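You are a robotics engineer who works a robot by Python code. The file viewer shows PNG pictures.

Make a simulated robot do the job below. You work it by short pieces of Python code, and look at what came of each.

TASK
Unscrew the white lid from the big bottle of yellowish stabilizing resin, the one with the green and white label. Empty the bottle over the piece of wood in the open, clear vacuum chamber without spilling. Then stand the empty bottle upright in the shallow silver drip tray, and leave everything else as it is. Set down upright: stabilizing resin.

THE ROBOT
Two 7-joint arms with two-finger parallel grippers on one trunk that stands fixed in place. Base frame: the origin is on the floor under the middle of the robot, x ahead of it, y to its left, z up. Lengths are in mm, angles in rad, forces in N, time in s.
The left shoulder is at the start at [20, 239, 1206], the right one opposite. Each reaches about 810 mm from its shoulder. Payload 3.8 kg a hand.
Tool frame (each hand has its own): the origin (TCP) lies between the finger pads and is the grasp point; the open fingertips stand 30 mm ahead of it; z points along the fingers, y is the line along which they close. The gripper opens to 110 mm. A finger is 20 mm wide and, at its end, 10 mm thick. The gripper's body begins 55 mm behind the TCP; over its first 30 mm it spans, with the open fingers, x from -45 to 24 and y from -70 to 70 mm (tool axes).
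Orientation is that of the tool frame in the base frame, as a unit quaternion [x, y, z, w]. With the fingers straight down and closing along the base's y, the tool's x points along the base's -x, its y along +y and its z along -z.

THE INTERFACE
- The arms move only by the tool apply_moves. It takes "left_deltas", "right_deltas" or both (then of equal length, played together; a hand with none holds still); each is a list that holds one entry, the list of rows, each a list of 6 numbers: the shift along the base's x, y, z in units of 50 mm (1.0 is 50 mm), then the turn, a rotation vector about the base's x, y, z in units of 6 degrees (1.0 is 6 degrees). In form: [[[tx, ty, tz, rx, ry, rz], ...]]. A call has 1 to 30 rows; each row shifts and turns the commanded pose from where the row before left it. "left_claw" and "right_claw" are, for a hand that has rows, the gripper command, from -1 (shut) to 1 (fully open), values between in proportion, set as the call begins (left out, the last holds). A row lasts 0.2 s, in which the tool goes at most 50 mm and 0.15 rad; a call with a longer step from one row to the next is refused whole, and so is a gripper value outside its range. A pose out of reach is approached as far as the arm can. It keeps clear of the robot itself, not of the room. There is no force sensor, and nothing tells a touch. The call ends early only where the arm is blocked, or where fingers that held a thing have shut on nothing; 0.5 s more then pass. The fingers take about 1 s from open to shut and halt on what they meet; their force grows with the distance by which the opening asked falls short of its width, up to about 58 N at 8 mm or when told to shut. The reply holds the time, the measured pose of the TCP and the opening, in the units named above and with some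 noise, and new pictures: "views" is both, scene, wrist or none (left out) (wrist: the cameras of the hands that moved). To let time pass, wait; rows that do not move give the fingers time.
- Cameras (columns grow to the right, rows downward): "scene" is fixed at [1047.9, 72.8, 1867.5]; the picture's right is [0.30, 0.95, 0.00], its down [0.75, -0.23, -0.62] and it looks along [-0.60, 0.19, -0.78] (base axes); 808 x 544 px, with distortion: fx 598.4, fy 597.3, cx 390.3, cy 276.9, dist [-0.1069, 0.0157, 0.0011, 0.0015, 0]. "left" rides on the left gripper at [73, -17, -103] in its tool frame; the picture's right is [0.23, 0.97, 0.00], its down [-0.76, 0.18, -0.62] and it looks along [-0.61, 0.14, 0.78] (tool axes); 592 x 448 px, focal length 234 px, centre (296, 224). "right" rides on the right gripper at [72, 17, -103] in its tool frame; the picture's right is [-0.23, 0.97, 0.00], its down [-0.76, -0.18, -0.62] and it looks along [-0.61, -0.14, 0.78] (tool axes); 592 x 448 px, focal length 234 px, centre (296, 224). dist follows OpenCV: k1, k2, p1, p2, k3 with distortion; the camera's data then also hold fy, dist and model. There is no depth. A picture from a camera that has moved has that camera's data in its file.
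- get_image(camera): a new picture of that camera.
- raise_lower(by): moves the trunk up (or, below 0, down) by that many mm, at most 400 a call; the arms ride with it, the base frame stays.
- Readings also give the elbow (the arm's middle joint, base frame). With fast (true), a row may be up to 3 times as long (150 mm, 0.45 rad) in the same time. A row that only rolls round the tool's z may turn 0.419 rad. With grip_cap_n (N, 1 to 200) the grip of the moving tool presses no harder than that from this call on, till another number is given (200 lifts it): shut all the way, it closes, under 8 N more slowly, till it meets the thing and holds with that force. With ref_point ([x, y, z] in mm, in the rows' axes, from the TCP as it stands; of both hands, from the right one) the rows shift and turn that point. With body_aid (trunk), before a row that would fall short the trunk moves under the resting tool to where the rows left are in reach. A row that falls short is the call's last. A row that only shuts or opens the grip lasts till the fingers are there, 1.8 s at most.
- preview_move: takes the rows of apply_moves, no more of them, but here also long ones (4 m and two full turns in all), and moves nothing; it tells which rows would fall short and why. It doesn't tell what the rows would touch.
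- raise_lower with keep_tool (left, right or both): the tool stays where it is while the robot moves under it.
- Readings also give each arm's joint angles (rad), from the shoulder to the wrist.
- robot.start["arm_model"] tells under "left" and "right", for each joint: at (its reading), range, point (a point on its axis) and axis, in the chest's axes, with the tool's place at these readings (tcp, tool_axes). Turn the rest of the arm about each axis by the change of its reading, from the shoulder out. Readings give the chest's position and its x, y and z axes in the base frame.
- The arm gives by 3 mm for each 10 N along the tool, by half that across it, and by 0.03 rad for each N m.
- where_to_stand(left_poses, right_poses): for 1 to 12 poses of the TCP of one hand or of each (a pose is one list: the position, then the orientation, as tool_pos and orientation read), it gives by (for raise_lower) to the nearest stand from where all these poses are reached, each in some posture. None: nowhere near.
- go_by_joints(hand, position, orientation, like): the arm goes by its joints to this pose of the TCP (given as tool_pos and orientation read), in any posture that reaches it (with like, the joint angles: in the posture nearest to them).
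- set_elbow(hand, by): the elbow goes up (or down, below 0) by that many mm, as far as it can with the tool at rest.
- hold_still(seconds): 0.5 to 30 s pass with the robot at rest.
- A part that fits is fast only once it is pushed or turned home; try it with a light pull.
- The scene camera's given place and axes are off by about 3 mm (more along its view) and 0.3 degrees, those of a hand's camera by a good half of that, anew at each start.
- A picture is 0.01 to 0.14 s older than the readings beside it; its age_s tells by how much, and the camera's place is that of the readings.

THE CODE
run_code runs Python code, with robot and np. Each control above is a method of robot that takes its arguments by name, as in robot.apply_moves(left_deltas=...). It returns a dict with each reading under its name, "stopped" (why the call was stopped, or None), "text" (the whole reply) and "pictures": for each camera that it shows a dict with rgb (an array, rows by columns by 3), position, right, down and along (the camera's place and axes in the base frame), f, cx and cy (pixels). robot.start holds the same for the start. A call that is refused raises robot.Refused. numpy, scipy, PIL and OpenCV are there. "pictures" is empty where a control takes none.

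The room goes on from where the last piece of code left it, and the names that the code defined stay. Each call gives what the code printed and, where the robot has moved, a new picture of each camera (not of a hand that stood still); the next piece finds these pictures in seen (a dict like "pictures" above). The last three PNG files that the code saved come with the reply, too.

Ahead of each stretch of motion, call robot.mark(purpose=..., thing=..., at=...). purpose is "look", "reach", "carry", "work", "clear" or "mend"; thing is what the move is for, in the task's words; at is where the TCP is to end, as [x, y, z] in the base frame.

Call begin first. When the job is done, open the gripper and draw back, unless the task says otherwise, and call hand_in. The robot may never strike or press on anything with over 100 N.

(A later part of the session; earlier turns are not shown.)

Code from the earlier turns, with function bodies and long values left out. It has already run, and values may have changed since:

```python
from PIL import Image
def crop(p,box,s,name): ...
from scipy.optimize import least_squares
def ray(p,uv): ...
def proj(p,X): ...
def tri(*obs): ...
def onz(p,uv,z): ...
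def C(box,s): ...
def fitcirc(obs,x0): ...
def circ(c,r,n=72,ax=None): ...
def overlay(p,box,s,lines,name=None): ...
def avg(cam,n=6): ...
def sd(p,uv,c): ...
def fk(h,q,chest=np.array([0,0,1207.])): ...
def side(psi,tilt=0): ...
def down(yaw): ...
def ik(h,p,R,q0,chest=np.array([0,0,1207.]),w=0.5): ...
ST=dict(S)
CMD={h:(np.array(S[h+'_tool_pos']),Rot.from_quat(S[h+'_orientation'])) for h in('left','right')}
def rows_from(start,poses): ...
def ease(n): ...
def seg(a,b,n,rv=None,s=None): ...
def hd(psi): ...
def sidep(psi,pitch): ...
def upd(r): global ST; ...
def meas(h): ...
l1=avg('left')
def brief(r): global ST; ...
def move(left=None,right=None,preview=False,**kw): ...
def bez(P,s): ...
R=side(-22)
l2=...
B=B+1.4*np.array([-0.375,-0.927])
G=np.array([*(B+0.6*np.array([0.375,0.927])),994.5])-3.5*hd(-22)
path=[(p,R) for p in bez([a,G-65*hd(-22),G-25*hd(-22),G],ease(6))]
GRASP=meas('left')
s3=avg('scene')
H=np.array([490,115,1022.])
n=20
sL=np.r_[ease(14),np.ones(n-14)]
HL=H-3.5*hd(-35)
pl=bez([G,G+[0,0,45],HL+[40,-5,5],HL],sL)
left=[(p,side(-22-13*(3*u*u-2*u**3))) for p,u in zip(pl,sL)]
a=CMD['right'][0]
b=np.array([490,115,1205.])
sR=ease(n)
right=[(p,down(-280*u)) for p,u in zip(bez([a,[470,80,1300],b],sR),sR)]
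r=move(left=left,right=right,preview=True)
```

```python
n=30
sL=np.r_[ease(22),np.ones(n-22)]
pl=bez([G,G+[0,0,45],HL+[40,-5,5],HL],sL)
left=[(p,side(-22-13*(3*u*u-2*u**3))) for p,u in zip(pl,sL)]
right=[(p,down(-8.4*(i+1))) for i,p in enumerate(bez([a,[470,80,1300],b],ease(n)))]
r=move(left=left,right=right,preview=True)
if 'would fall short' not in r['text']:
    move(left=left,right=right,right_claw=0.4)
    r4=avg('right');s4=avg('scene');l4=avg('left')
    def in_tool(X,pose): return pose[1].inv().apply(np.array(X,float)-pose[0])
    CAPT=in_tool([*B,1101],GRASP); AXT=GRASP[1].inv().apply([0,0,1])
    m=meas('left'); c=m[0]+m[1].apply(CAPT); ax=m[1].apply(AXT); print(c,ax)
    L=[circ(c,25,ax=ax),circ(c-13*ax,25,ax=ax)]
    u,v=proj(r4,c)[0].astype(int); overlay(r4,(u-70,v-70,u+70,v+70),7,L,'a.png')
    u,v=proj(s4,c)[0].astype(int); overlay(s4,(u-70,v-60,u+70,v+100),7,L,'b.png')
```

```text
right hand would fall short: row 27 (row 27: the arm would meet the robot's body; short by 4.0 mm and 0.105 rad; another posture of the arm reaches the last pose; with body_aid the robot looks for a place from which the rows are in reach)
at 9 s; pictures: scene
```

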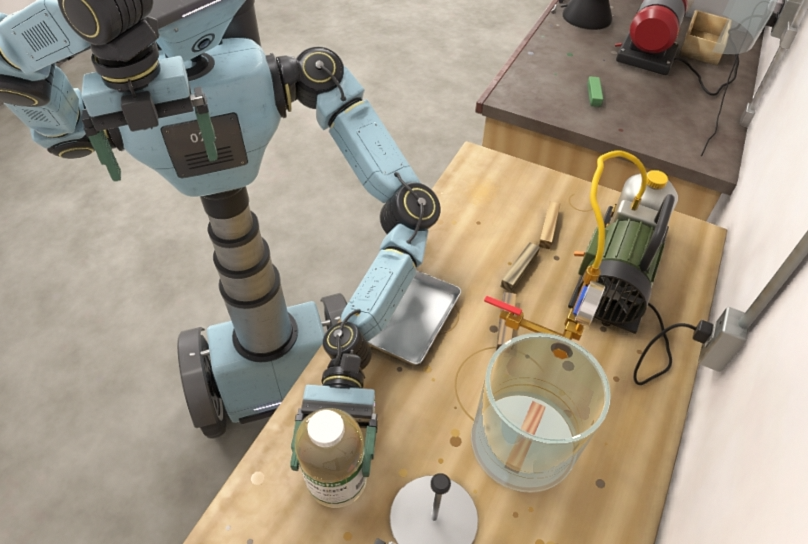

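```python
nb=np.array([0.7097,0.7045])
for uv in [(185,543),(232,475),(265,427),(290,390),(320,348)]:
    X=onz(s3,uv,899);print(X,X[:2]@nb)
overlay(s3,(180,300,400,544),4,[np.array([[*(nb*397+np.array([-.7045,.7097])*t),899] for t in np.linspace(-650,-100,30)])],'a.png')
def rseq(Hxy,Pxy,zc=1146,y0=-280,y1=40):
    a=CMD['right'][0];b=np.array([*Hxy,1205.])
    s=np.arange(1,13)/12
    q=[(p,down(-252*u)) for p,u in zip(bez([a,[Hxy[0]-20,Hxy[1]-35,1300],b],s),s)]
    q+=[([*Hxy,zc],down(y0))]
    q+=[([*Hxy,zc],down(y)) for y in np.linspace(y0,y1,5)[1:]]
    q+=[([*Hxy,zc+45],down(y1))]
    q+=seg(q[-1],(np.array([*Pxy,930]),down(y1)),10)
    return q
for Hxy in ([490,60],[520,70],[470,70]):
    for Pxy in ([545,70],[525,95],[500,120],[565,45]):
        print(Hxy,Pxy,round(np.dot(Pxy,nb)-397),round(np.hypot(Pxy[0]-20,Pxy[1]+239)),end=' ');move(right=rseq(Hxy,Pxy),preview=True)
```

```text
[ 723.82 -164.04  899.  ] 398.12722473452436
[634.04 -74.58 899.  ] 397.43025321504257
[564.2  -5.6 899. ] 396.47257580454016
[505.69  51.1  899.  ] 394.8901821028698
[434.51 123.78 899.  ] 395.57150561688275
[490, 60] [545, 70] 39 609 right hand would fall short: row 25, 26, 27, 28 (row 25: the arm would meet the other arm; short by 30.0 mm and 0.0 rad; the last pose is in reach with the trunk moved by -150.0 mm; with body_aid the robot looks for a place from which the rows are in reach)
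[490, 60] [525, 95] 43 605 right hand would fall short: row 24, 25, 26, 27, 28 (row 24: the arm would meet the other arm; short by 13.0 mm and 0.0 rad; the last pose is in reach with the trunk moved by -150.0 mm; with body_aid the robot looks for a place from which the rows are in reach)
[490, 60] [500, 120] 42 599 right hand would fall short: row 24, 25, 26, 27, 28 (row 24: the arm would meet the other arm; short by 13.0 mm and 0.0 rad; the last pose is in reach with the trunk moved by -150.0 mm; with body_aid the robot looks for a place from which the rows are in reach)
[490, 60] [565, 45] 36 615 right hand would fall short: row 27, 28 (row 27: joint 7 at its end (1 is at the shoulder); short by 20.0 mm and 0.017 rad; another posture of the arm reaches the last pose; with body_aid the robot looks for a place from which the rows are in reach)
[520, 70] [545, 70] 39 609 right hand would fall short: row 24, 25, 26, 27, 28 (row 24: the arm would meet the other arm; short by 21.0 mm and 0.0 rad; the last pose is in reach with the trunk moved by -150.0 mm; with body_aid the robot looks for a place from which the rows are in reach)
[520, 70] [525, 95] 43 605 right hand would fall short: row 24, 25, 26, 27, 28 (row 24: the arm would meet the other arm; short by 28.0 mm and 0.0 rad; the last pose is in reach with the trunk moved by -150.0 mm; with body_aid the robot looks for a place from which the rows are in reach)
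[520, 70] [500, 120] 42 599 right hand would fall short: row 24, 25, 26, 27, 28 (row 24: the arm would meet the other arm; short by 30.0 mm and 0.0 rad; the last pose is in reach with the trunk moved by -150.0 mm; with body_aid the robot looks for a place from which the rows are in reach)
[520, 70] [565, 45] 36 615 right hand would fall short: row 26, 27, 28 (row 26: joint 7 at its end (1 is at the shoulder); short by 26.0 mm and 0.0 rad; another posture of the arm reaches the last pose; with body_aid the robot looks for a place from which the rows are in reach)
[470, 70] [545, 70] 39 609 right hand would fall short: row 25, 26, 27, 28 (row 25: the arm would meet the other arm; short by 27.0 mm and 0.0 rad; the last pose is in reach with the trunk moved by -150.0 mm; with body_aid the robot looks for a place from which the rows are in reach)
[470, 70] [525, 95] 43 605 right hand would fall short: row 24, 25, 26, 27, 28 (row 24: the arm would meet the other arm; short by 6.0 mm and 0.0 rad; the last pose is in reach with the trunk moved by -150.0 mm; with body_aid the robot looks for a place from which the rows are in reach)
[470, 70] [500, 120] 42 599 right hand would fall short: row 24, 25, 26, 27, 28 (row 24: the arm would meet the other arm; short by 6.0 mm and 0.0 rad; the last pose is in reach with the trunk moved by -150.0 mm; with body_aid the robot looks for a place from which the rows are in reach)
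[470, 70] [565, 45] 36 615 right hand would fall short: row 27, 28 (row 27: joint 7 at its end (1 is at the shoulder); short by 19.0 mm and 0.0 rad; another posture of the arm reaches the last pose; with body_aid the robot looks for a place from which the rows are in reach)
at 9 s; pictures: scene, a.png
```

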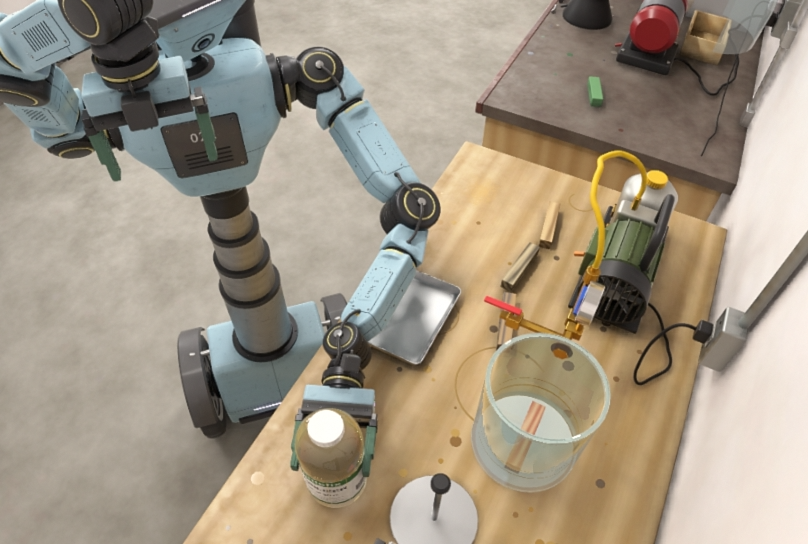

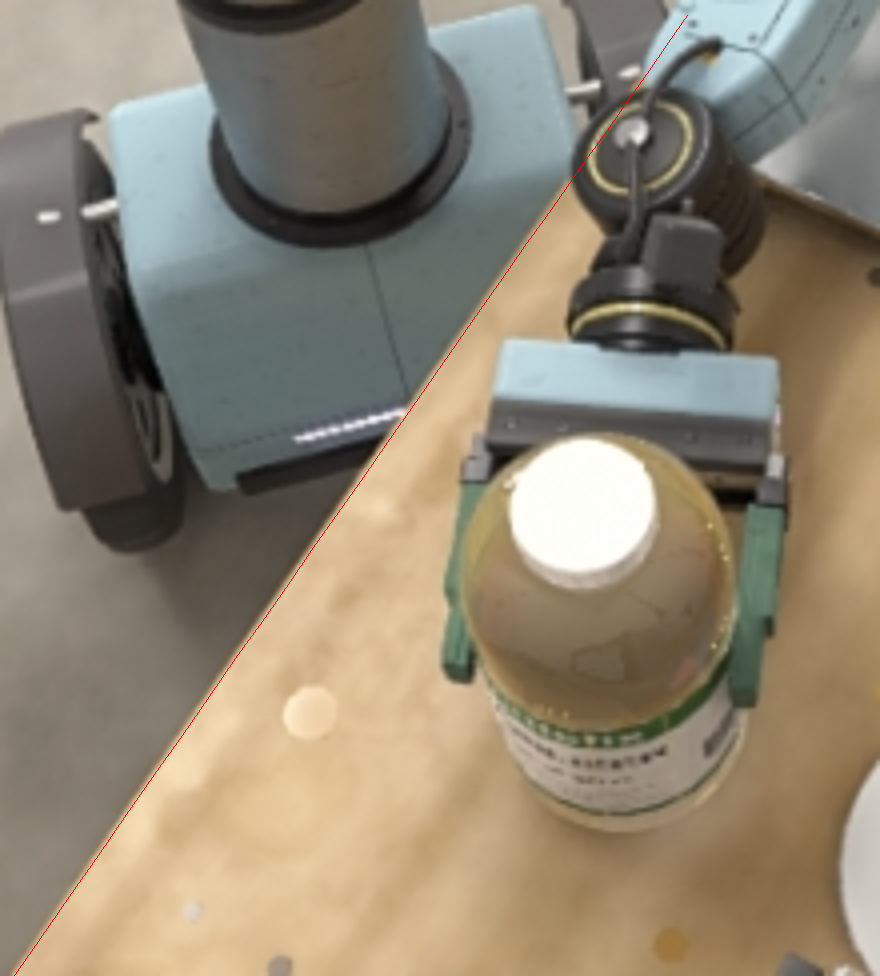

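```python
def lseq(Hxy):
    HL=np.array([*Hxy,1022.])-3.5*hd(-35)
    s=np.r_[np.arange(1,10)/9,np.ones(9)]
    q=[(p,side(-22-13*u)) for p,u in zip(bez([G,G+[0,0,45],HL+[40,-5,5],HL],s),s)]
    s=np.r_[np.arange(1,7)/6,np.ones(4)]
    q+=seg(q[-1],(np.array([690,240,1170.]),side(0)),10,s=s)
    return q
for Hxy in ([520,70],[515,80]):
    for Pxy in ([545,70],[535,85],[525,95],[515,110],[500,120]):
        print(Hxy,Pxy,round(np.dot(Pxy,nb)-396),round(np.hypot(Pxy[0]-20,Pxy[1]+239)),end=' ');move(left=lseq(Hxy),right=rseq(Hxy,Pxy,y0=-290,y1=25),preview=True)
```

```text
[520, 70] [545, 70] 40 609 every row is in reach
[520, 70] [535, 85] 44 608 every row is in reach
[520, 70] [525, 95] 44 605 every row is in reach
[520, 70] [515, 110] 47 606 every row is in reach
[520, 70] [500, 120] 43 599 every row is in reach
[515, 80] [545, 70] 40 609 every row is in reach
[515, 80] [535, 85] 44 608 every row is in reach
[515, 80] [525, 95] 44 605 every row is in reach
[515, 80] [515, 110] 47 606 every row is in reach
[515, 80] [500, 120] 43 599 every row is in reach
at 9 s; pictures: scene
```

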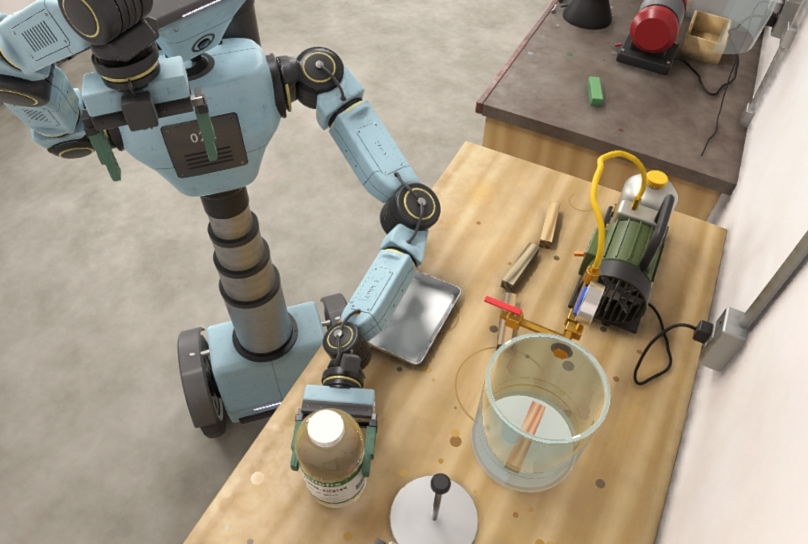

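```python
def in_tool(X,pose): return pose[1].inv().apply(np.array(X,float)-pose[0])
CAPT=in_tool([*B,1101],GRASP); AXT=GRASP[1].inv().apply([0,0,1])
H=np.array([513,73,1020.]);HL=H-3.5*hd(-35)
n=30
sL=np.r_[ease(20),np.ones(n-20)]
pl=bez([G,G+[0,0,45],HL+[40,0,5],HL],sL)
left=[(p,side(-22-13*(3*u*u-2*u**3))) for p,u in zip(pl,sL)]
a=CMD['right'][0];b=np.array([513,73,1188.])
right=[(p,down(-8.4*(i+1))) for i,p in enumerate(bez([a,[480,35,1280],b],ease(n)))]
r=move(left=left,right=right,preview=True)
if 'would fall short' not in r['text']:
    robot.mark(purpose='carry',thing='bottle of stabilizing resin, to where the right hand reaches its white lid',at=HL.tolist())
    move(left=left,right=right,right_claw=0.4)
    r4=avg('right');s4=avg('scene');l4=avg('left')
    m=meas('left'); c=m[0]+m[1].apply(CAPT); ax=m[1].apply(AXT); print(c,ax*100)
    L=[circ(c,25,ax=ax),circ(c-13*ax,25,ax=ax)]
    u,v=proj(r4,c)[0].astype(int); overlay(r4,(u-70,v-70,u+70,v+70),7,L,'a.png')
    u,v=proj(s4,c)[0].astype(int); overlay(s4,(u-70,v-60,u+70,v+100),7,L,'b.png')
```

```text
every row is in reach
t 15.7 stopped None
left [511.6, 75.6, 1020.5] [0.676, -0.212, 0.673, 0.211] open 96.8 q [0.923, 0.792, -1.395, 1.998, -0.648, -0.585, -1.428] el [219.9, 448.3, 1059.3]
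right [513.3, 74.5, 1186.2] [0.81, -0.587, 0.0, 0.0] open 77.1 q [2.082, -0.29, -2.117, 0.62, -0.74, 1.62, 2.044] el [291.9, -120.7, 1338.1]
chest [0.2, -0.3, 1205.4]
[ 514.5    72.12 1126.27] [  0.62  -0.38 100.  ]
at 16 s; pictures: scene, right, left, a.png, b.png
```

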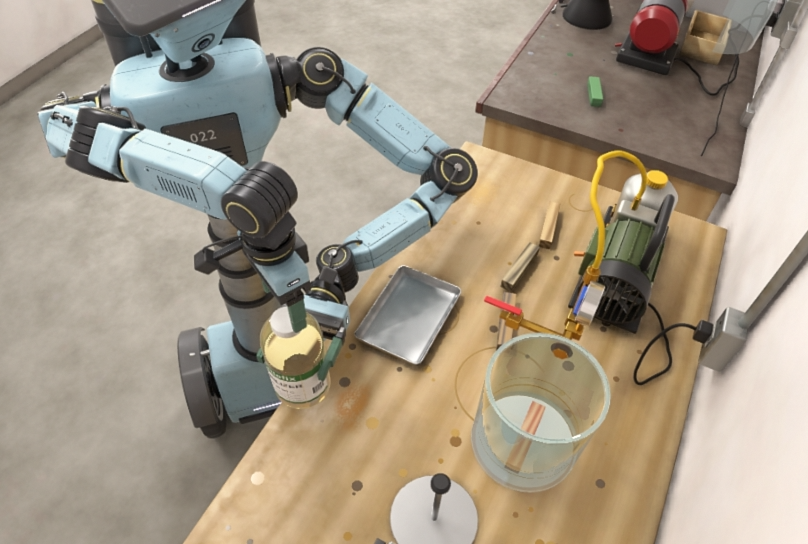

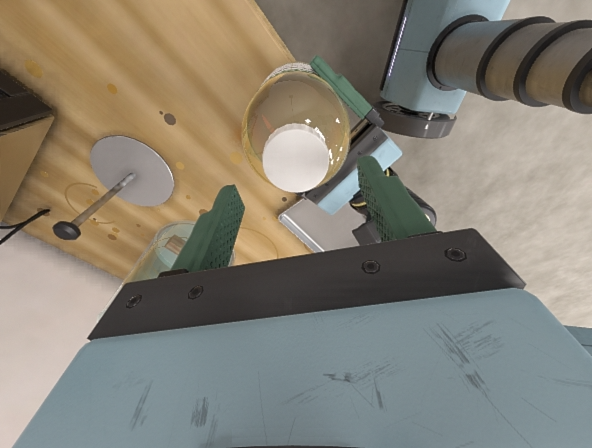

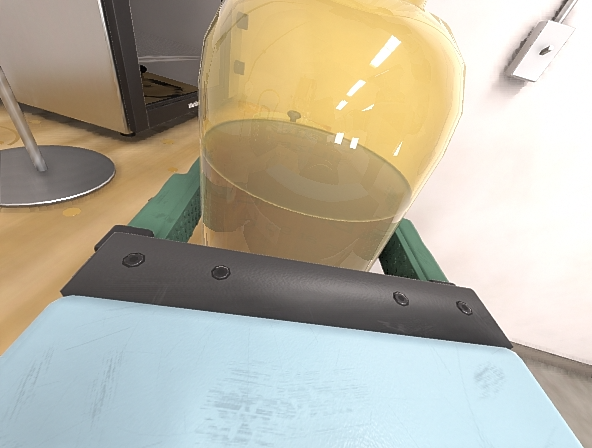

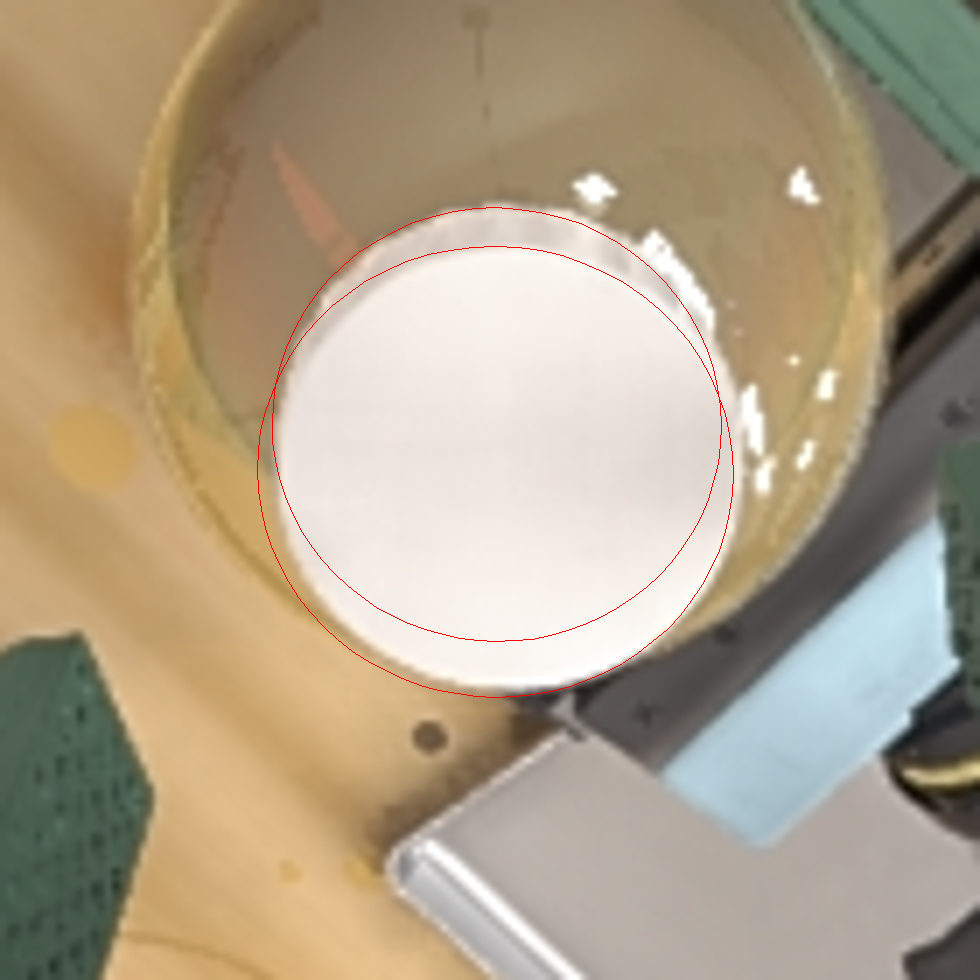

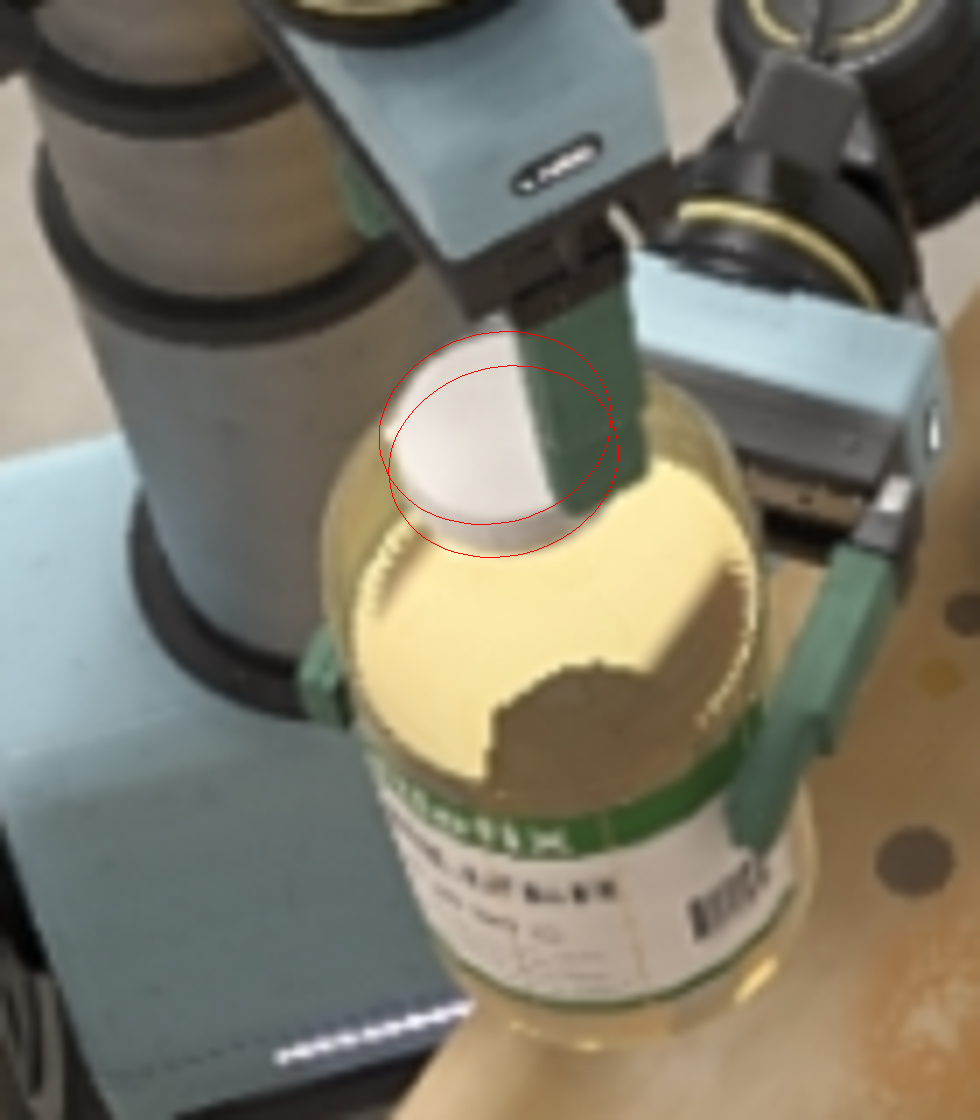

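```python
u,v=proj(r4,c)[0].astype(int);Q=C((u-70,v-70),7)
pts=[Q(*a) for a in [(277,470),(305,345),(400,270),(510,250),(620,280),(705,355),(742,480),(700,612),(610,675),(510,692),(400,660),(312,575)]]
def fitz(p,pts,z):
    X=np.array([onz(p,a,z) for a in pts]);s=least_squares(lambda q:np.hypot(X[:,0]-q[0],X[:,1]-q[1])-q[2],[*X[:,:2].mean(0),25]);return s.x,np.abs(s.fun).max()
for z in (1123,1126,1129): print(z,fitz(r4,pts,z))
def cylz(p,uv,c,r):
    o,d=ray(p,uv);a=d[:2]@d[:2];b=2*d[:2]@(o[:2]-c);cc=(o[:2]-c)@(o[:2]-c)-r*r
    D=max(b*b-4*a*cc,0);return [round(o[2]+d[2]*(-b+sg*np.sqrt(D))/(2*a),1) for sg in(-1,1)]
Q1=C((225,135),9);Q2=C((140,0),4)
print('l1 top front',cylz(l1,Q1(560,240),B,24.4),'back',cylz(l1,Q1(590,110),B,24.4),'bottom',cylz(l1,Q1(550,328),B,24.4))
print('l2 bottom',cylz(l2,Q2(770,1),B,24.4),cylz(l2,Q2(850,30),B,24.4))
print('neck',sd(l2,Q2(884,85),B),sd(l2,Q2(620,10),B))
for a_ in [(965,210),(972,300),(955,380),(930,150),(885,108),(410,250),(435,145),(480,72),(550,27)]: print(np.round(sd(l2,Q2(*a_),B),1))
```

```text
1123 (array([512.73,  73.2 ,  25.07]), np.float64(1.0313318346907714))
1126 (array([512.85,  71.86,  24.62]), np.float64(1.0126708242345863))
1129 (array([512.97,  70.52,  24.17]), np.float64(0.994009814048507))
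l1 top front [np.float64(1101.4), np.float64(1080.4)] back [np.float64(1120.2), np.float64(1102.4)] bottom [np.float64(1088.2), np.float64(1064.8)]
l2 bottom [np.float64(1088.3), np.float64(1093.9)] [np.float64(1088.3), np.float64(1092.8)]
neck (np.float64(-21.380747253329762), np.float64(1085.5795176760573)) (np.float64(21.00601877560359), np.float64(1084.9391085542582))
[ -39.8 1073.7]
[ -46.  1062.8]
[ -48.3 1051.5]
[ -31.4 1079.6]
[ -22.6 1083. ]
[  49.  1048.1]
[  46.4 1062.7]
[  40.6 1072.9]
[  31.  1080.5]
at 16 s; pictures: none, as the robot has not moved
```

```python
CAP=np.array([513,71.8,1145.2])
a=CMD['right'][0]
right=[(a+(CAP-a)*s,down(-252-8.2*(i+1))) for i,s in enumerate(ease(6))]
r=move(right=right+[(CAP,down(y)) for y in np.linspace(-301.2,31,20)],preview=True)
if 'would fall short' not in r['text']:
    robot.mark(purpose='reach',thing='white lid',at=CAP.tolist())
    move(right=right)
    r5=avg('right');s5=avg('scene')
    c=np.array([513,72,1126.6]);L=[circ(c,24.5),circ(c-[0,0,13.2],24.5)]
    overlay(r5,(190,110,420,280),5,L,'a.png')
    overlay(s5,(220,260,360,420),7,L,'b.png')
```

```text
every row is in reach
t 17.3 stopped None
left [511.6, 75.7, 1020.5] [0.676, -0.212, 0.673, 0.212] open 96.8 q [0.922, 0.791, -1.395, 1.997, -0.648, -0.583, -1.428] el [219.9, 448.3, 1059.3]
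right [513.3, 72.3, 1144.5] [-0.489, 0.872, 0.0, -0.001] open 77.1 q [2.063, -0.253, -2.166, 0.766, -0.726, 1.492, 2.951] el [294.9, -131.8, 1336.0]
chest [0.2, -0.2, 1205.7]
at 17 s; pictures: scene, right, a.png, b.png
```

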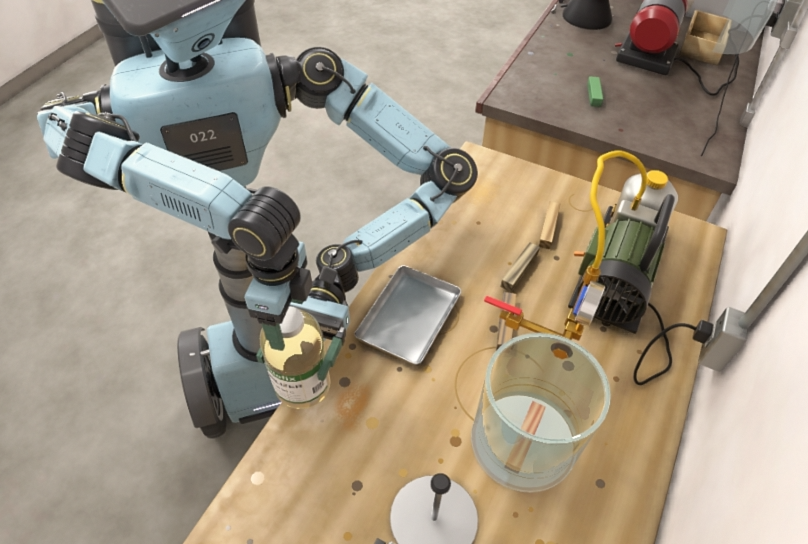

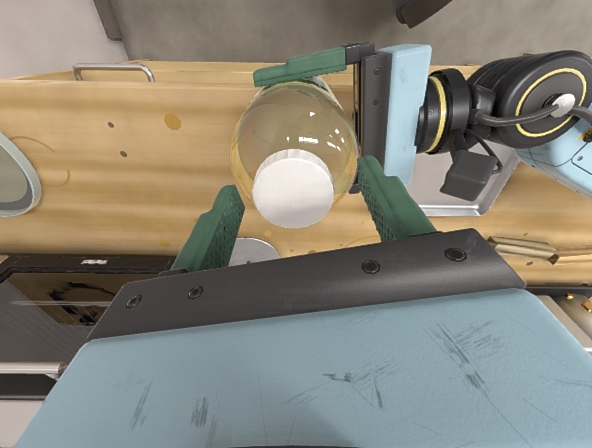

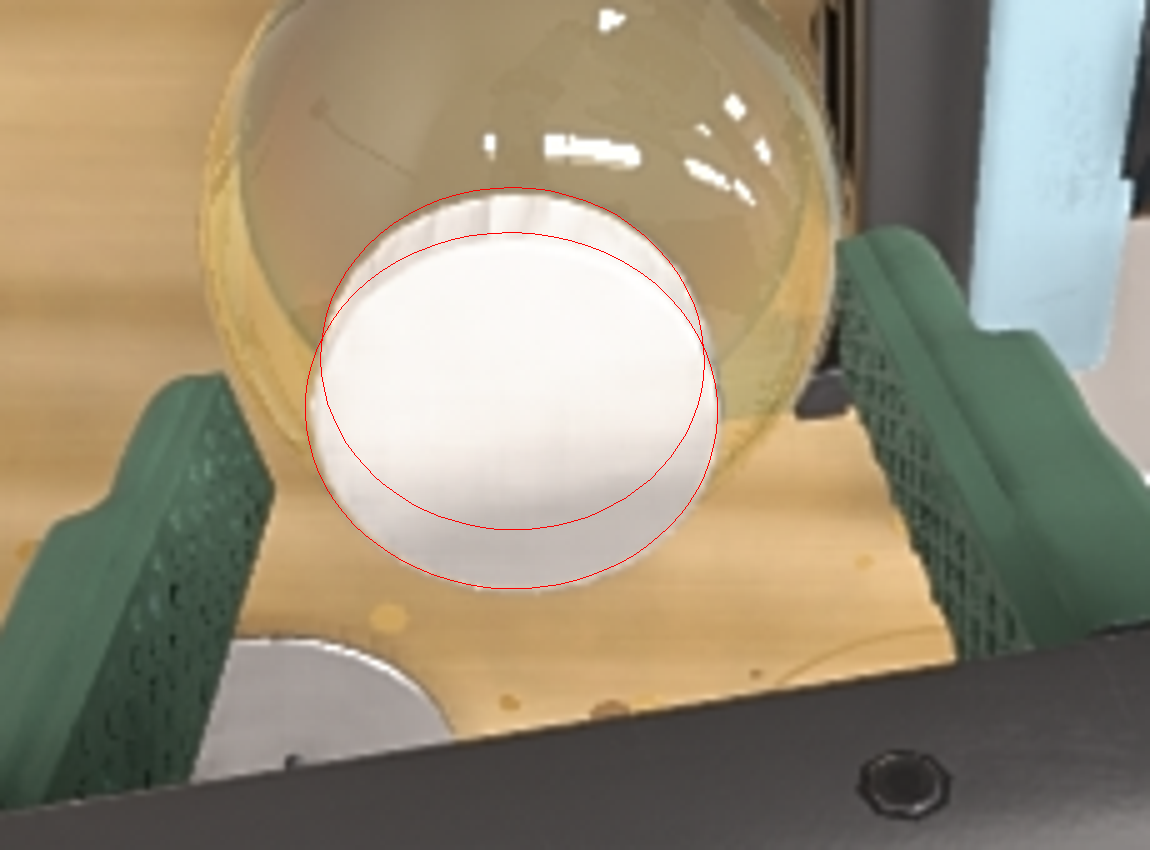

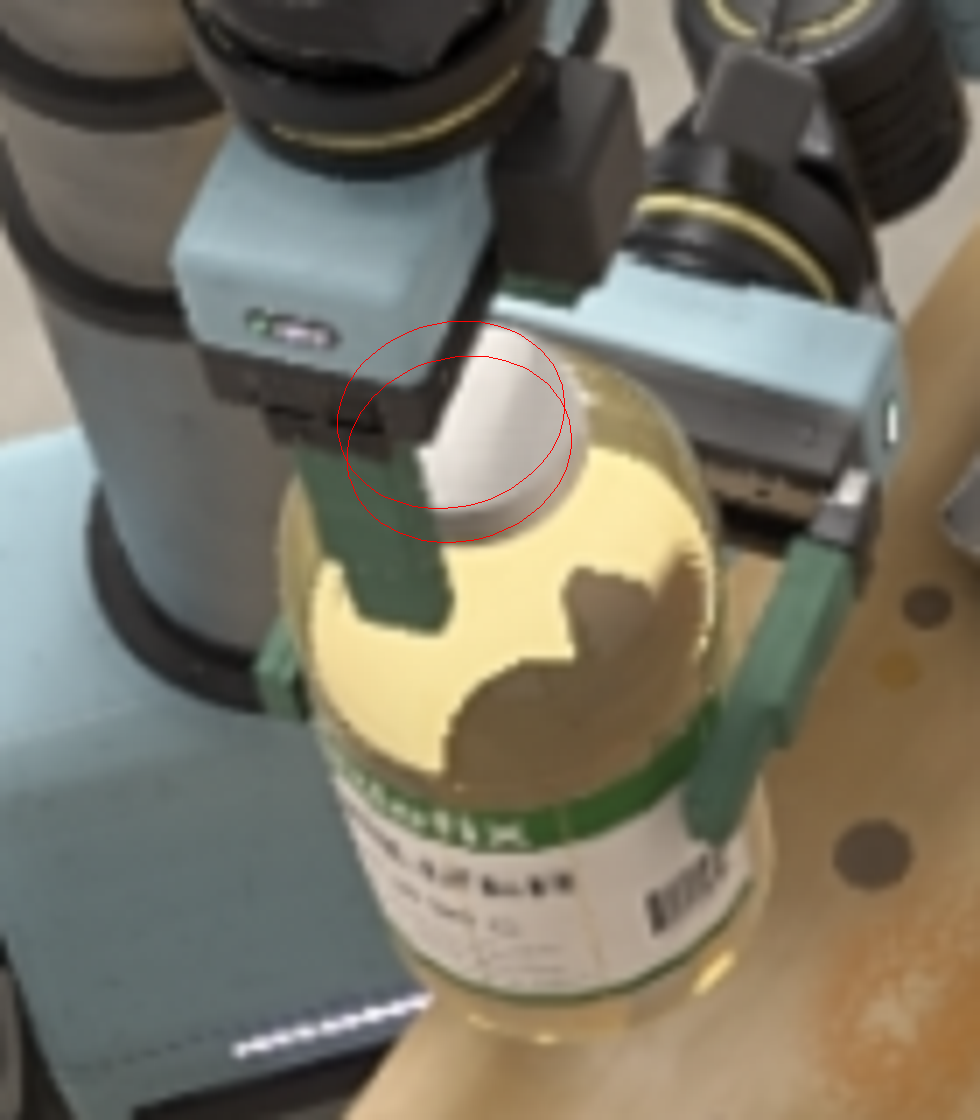

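```python
move(right=[CMD['right']],right_claw=-1)
r6=avg('right')
if 40<ST['right_opening']<55:
    robot.mark(purpose='work',thing='white lid (unscrew)',at=(CAP+[0,0,3]).tolist())
    ys=-301.2+np.cumsum([4,6,8,8.4,8.4,8.4])
    move(right=[(CAP+[0,0,(y+301.2)/360*3.5],down(y)) for y in ys])
    r7=avg('right');s7=avg('scene')
    im=Image.new('RGB',(1400,700));im.paste(overlay(r6,(225,110,365,250),5,[]),(0,0));im.paste(overlay(r7,(225,110,365,250),5,[]),(700,0));im.save('a.png')
    overlay(s7,(220,260,360,420),7,L,'b.png')
```

```text
t 18.5 stopped None
left [511.2, 76.1, 1020.9] [0.675, -0.213, 0.674, 0.211] open 96.8 q [0.92, 0.792, -1.393, 1.998, -0.654, -0.585, -1.424] el [219.9, 448.3, 1059.3]
right [513.6, 72.2, 1144.6] [-0.49, 0.872, -0.003, 0.001] open 47.7 q [2.07, -0.25, -2.168, 0.78, -0.733, 1.482, 2.955] el [294.5, -136.2, 1340.1]
chest [0.2, -0.2, 1205.7]
t 20.1 stopped None
left [511.7, 76.0, 1020.4] [0.676, -0.213, 0.673, 0.212] open 96.8 q [0.922, 0.794, -1.393, 1.997, -0.651, -0.579, -1.424] el [219.9, 448.3, 1059.3]
right [514.5, 71.9, 1144.0] [0.777, -0.629, 0.003, -0.001] open 47.7 q [2.028, -0.229, -2.063, 0.777, -0.846, 1.517, 2.231] el [301.2, -140.4, 1326.7]
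chest [0.5, -0.5, 1205.7]
at 20 s; pictures: scene, right, left, a.png, b.png
```

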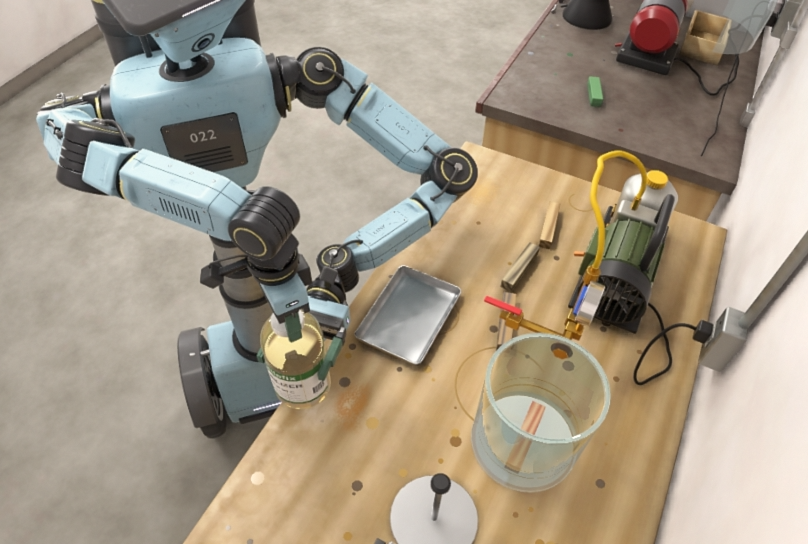

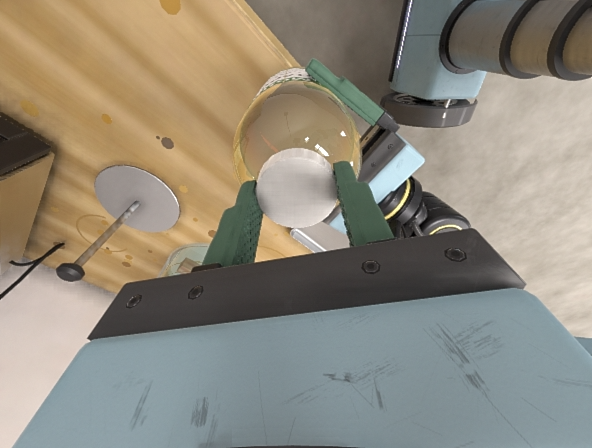

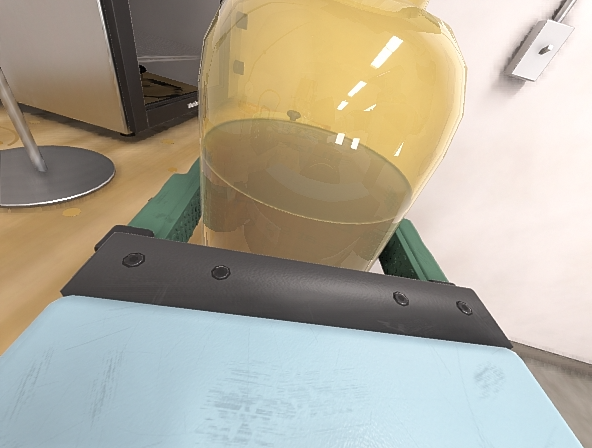

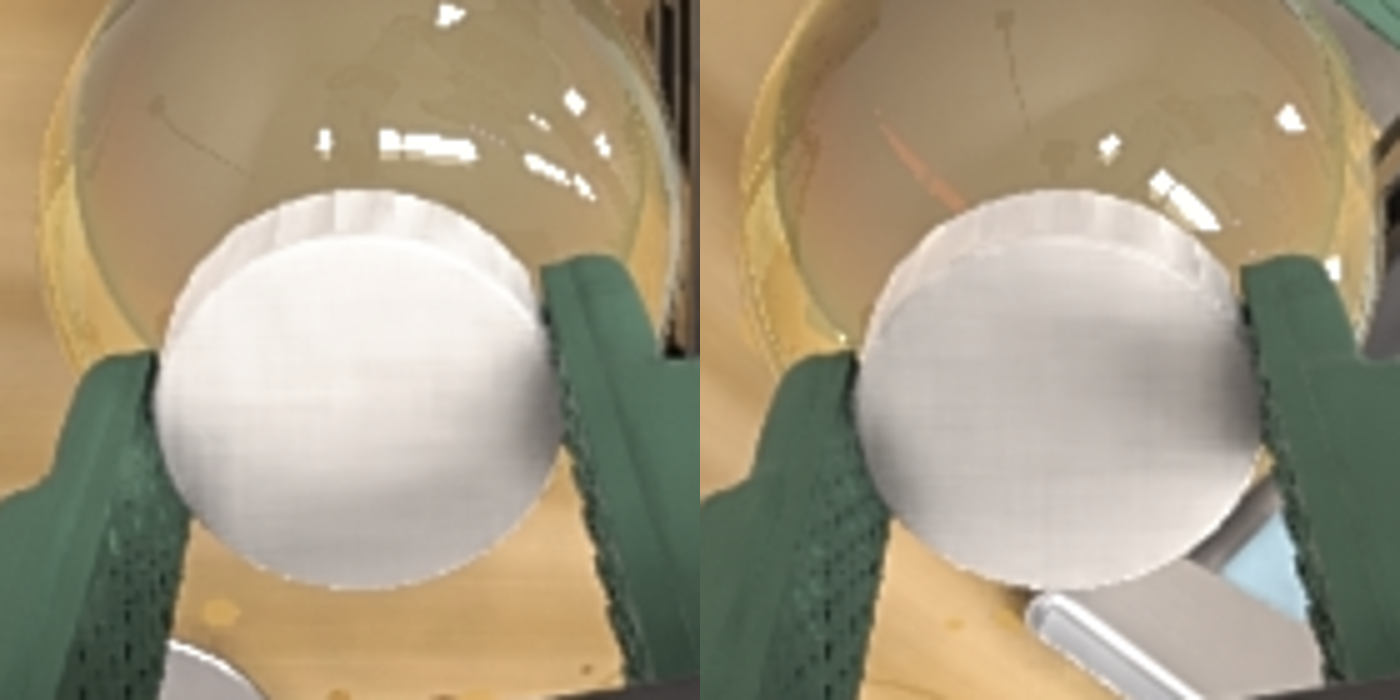

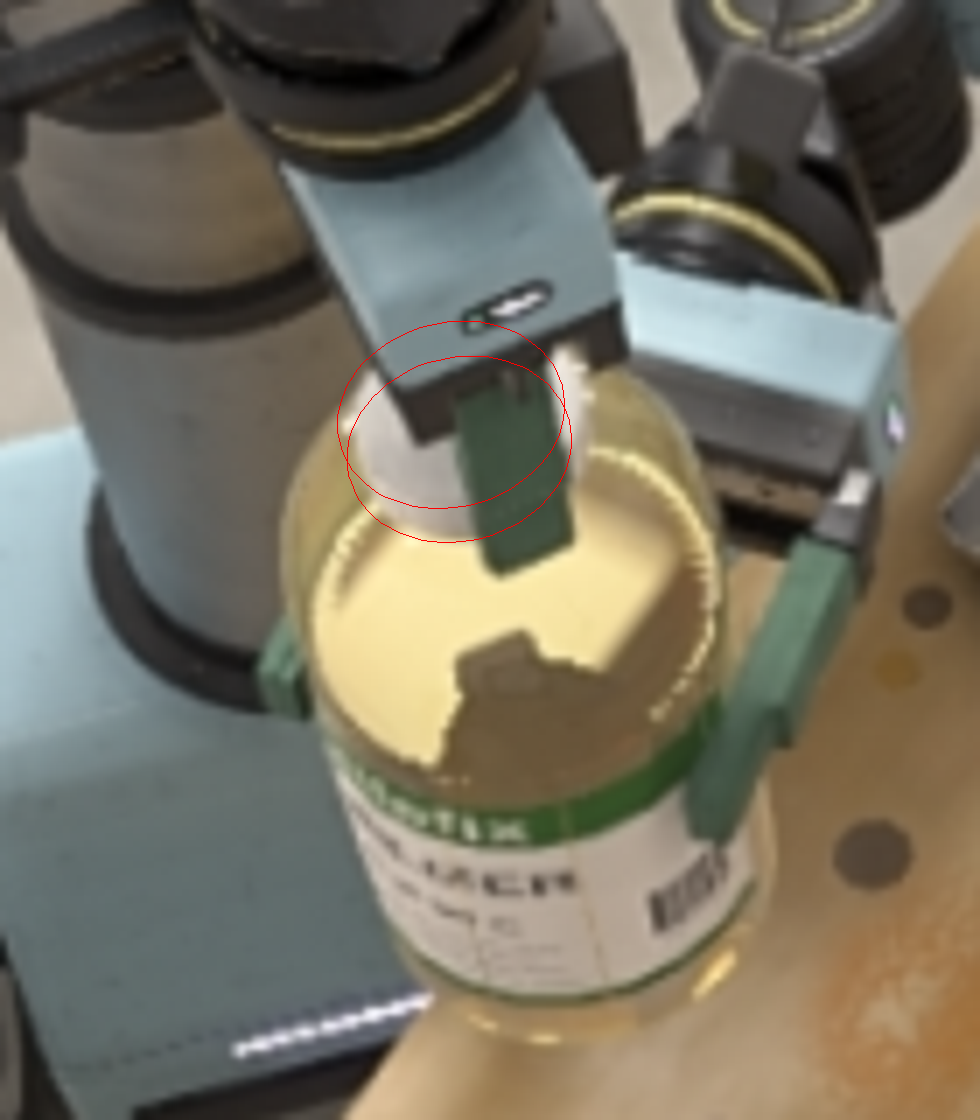

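```python
steps=np.array([8]+[15.5]*8+[8.4,8.4]+[15.5]*8+[8.4,7,4]);print(steps.sum())
ys=-258+np.cumsum(steps)
dz=np.cumsum([0.7]+[0]*8+[0.7,0.7]+[0]*8+[0.7,0.5,0.3])
p0=CMD['right'][0]
right=[(p0+[0,0,z],down(y)) for y,z in zip(ys,dz)]
st2=np.array([7,12]+[15]*17+[11,7]);y2=-258+np.cumsum(st2)
right2=[(p0+[0,0,(y+258)/292*3.6],down(y)) for y in y2]
r=move(right=right,preview=True)
if 'would fall short' not in r['text']:
    try: move(right=right2)
    except robot.Refused as e:
        print(e); move(right=right)
    r8=avg('right');s8=avg('scene');l8=avg('left')
    im=Image.new('RGB',(1400,700));im.paste(overlay(r7,(225,110,365,250),5,[]),(0,0));im.paste(overlay(r8,(225,110,365,250),5,[]),(700,0));im.save('a.png')
    overlay(s8,(220,260,360,420),7,L,'b.png')
print(CMD['right'][0])
```

```text
292.2
every row is in reach
t 24.8 stopped None
left [511.9, 75.8, 1020.4] [0.675, -0.213, 0.674, 0.212] open 96.8 q [0.918, 0.792, -1.391, 1.995, -0.658, -0.576, -1.421] el [218.3, 446.3, 1062.4]
right [514.1, 73.8, 1148.1] [-0.291, 0.957, 0.002, -0.001] open 47.7 q [1.854, -0.19, -1.62, 0.745, -1.304, 1.705, -2.786] el [319.4, -151.4, 1291.4]
chest [0.2, -0.4, 1205.6]
[ 513.     71.8  1149.22]
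at 25 s; pictures: scene, right, left, a.png, b.png
```

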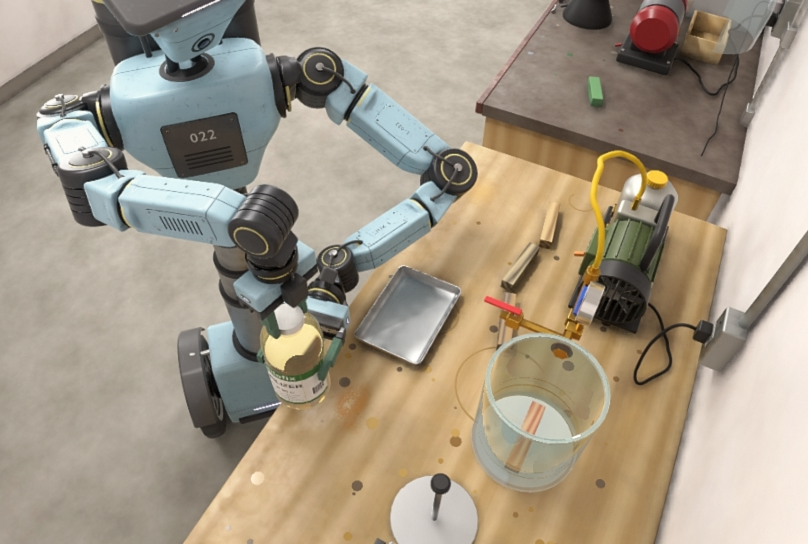

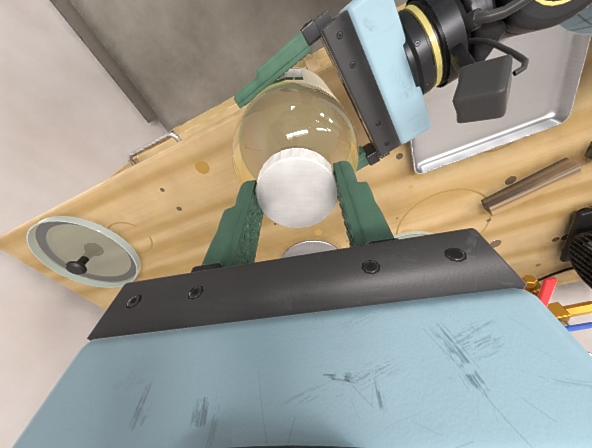

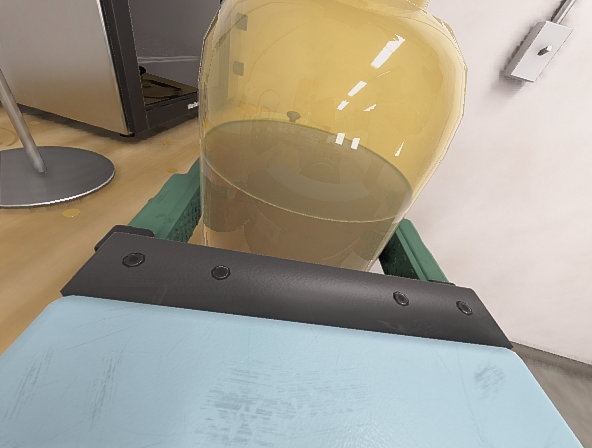

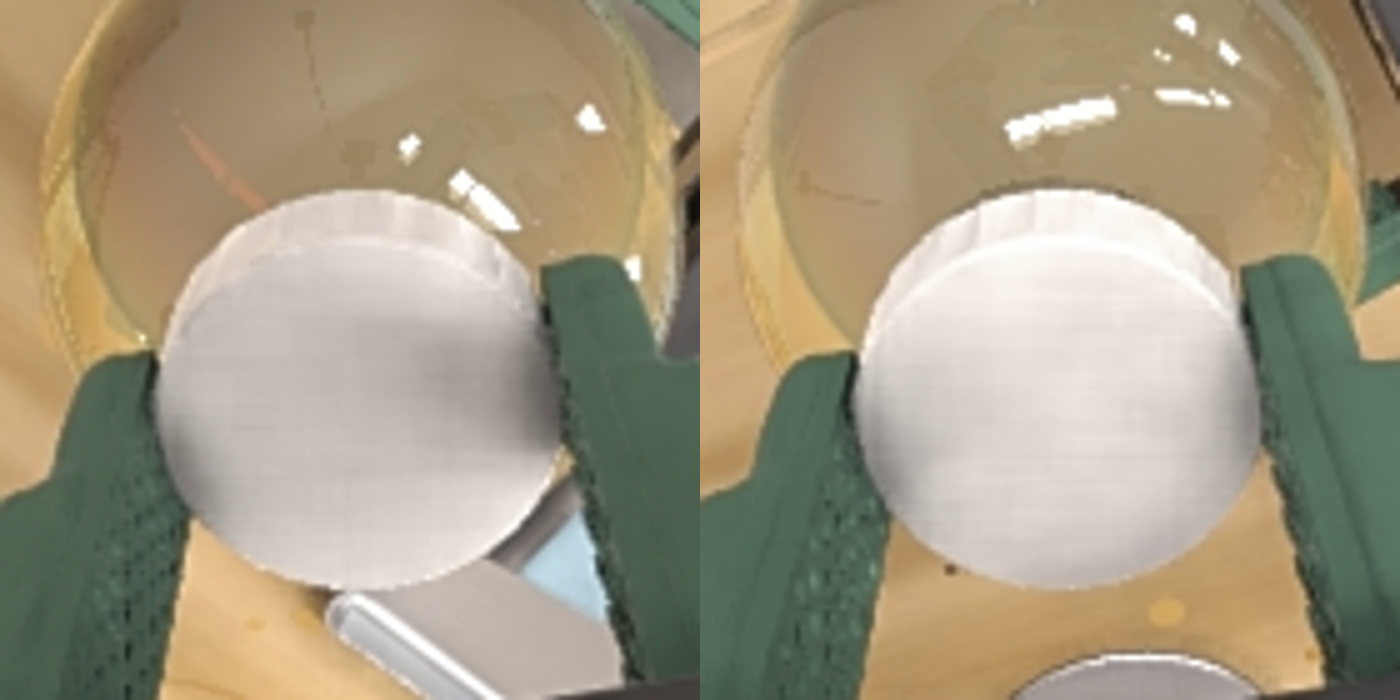

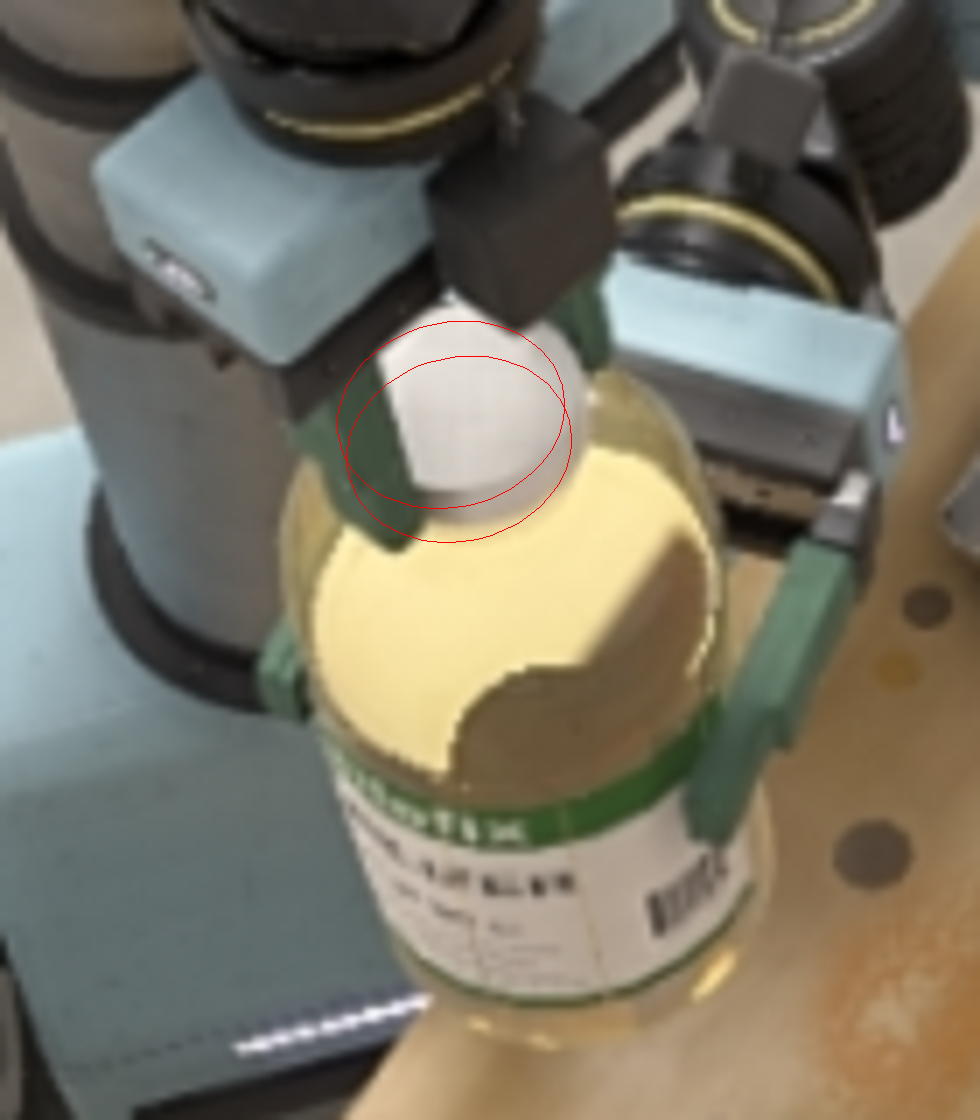

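```python
p0=CMD['right'][0]
move(right=[(p0+[0,0,1],down(38)),(p0+[0,0,4],down(41)),(p0+[0,0,7],down(41))])
print(CMD['right'][0])
```

```text
t 25.6 stopped None
left [511.8, 75.8, 1020.4] [0.675, -0.213, 0.674, 0.212] open 96.8 q [0.918, 0.792, -1.391, 1.993, -0.658, -0.576, -1.421] el [218.3, 446.3, 1062.4]
right [513.2, 73.8, 1154.4] [-0.349, 0.937, 0.0, 0.001] open 47.7 q [1.862, -0.188, -1.609, 0.745, -1.311, 1.714, -2.906] el [318.2, -148.4, 1292.6]
chest [0.1, -0.4, 1205.6]
[ 513.     71.8  1156.22]
at 26 s; pictures: scene, right, left
```

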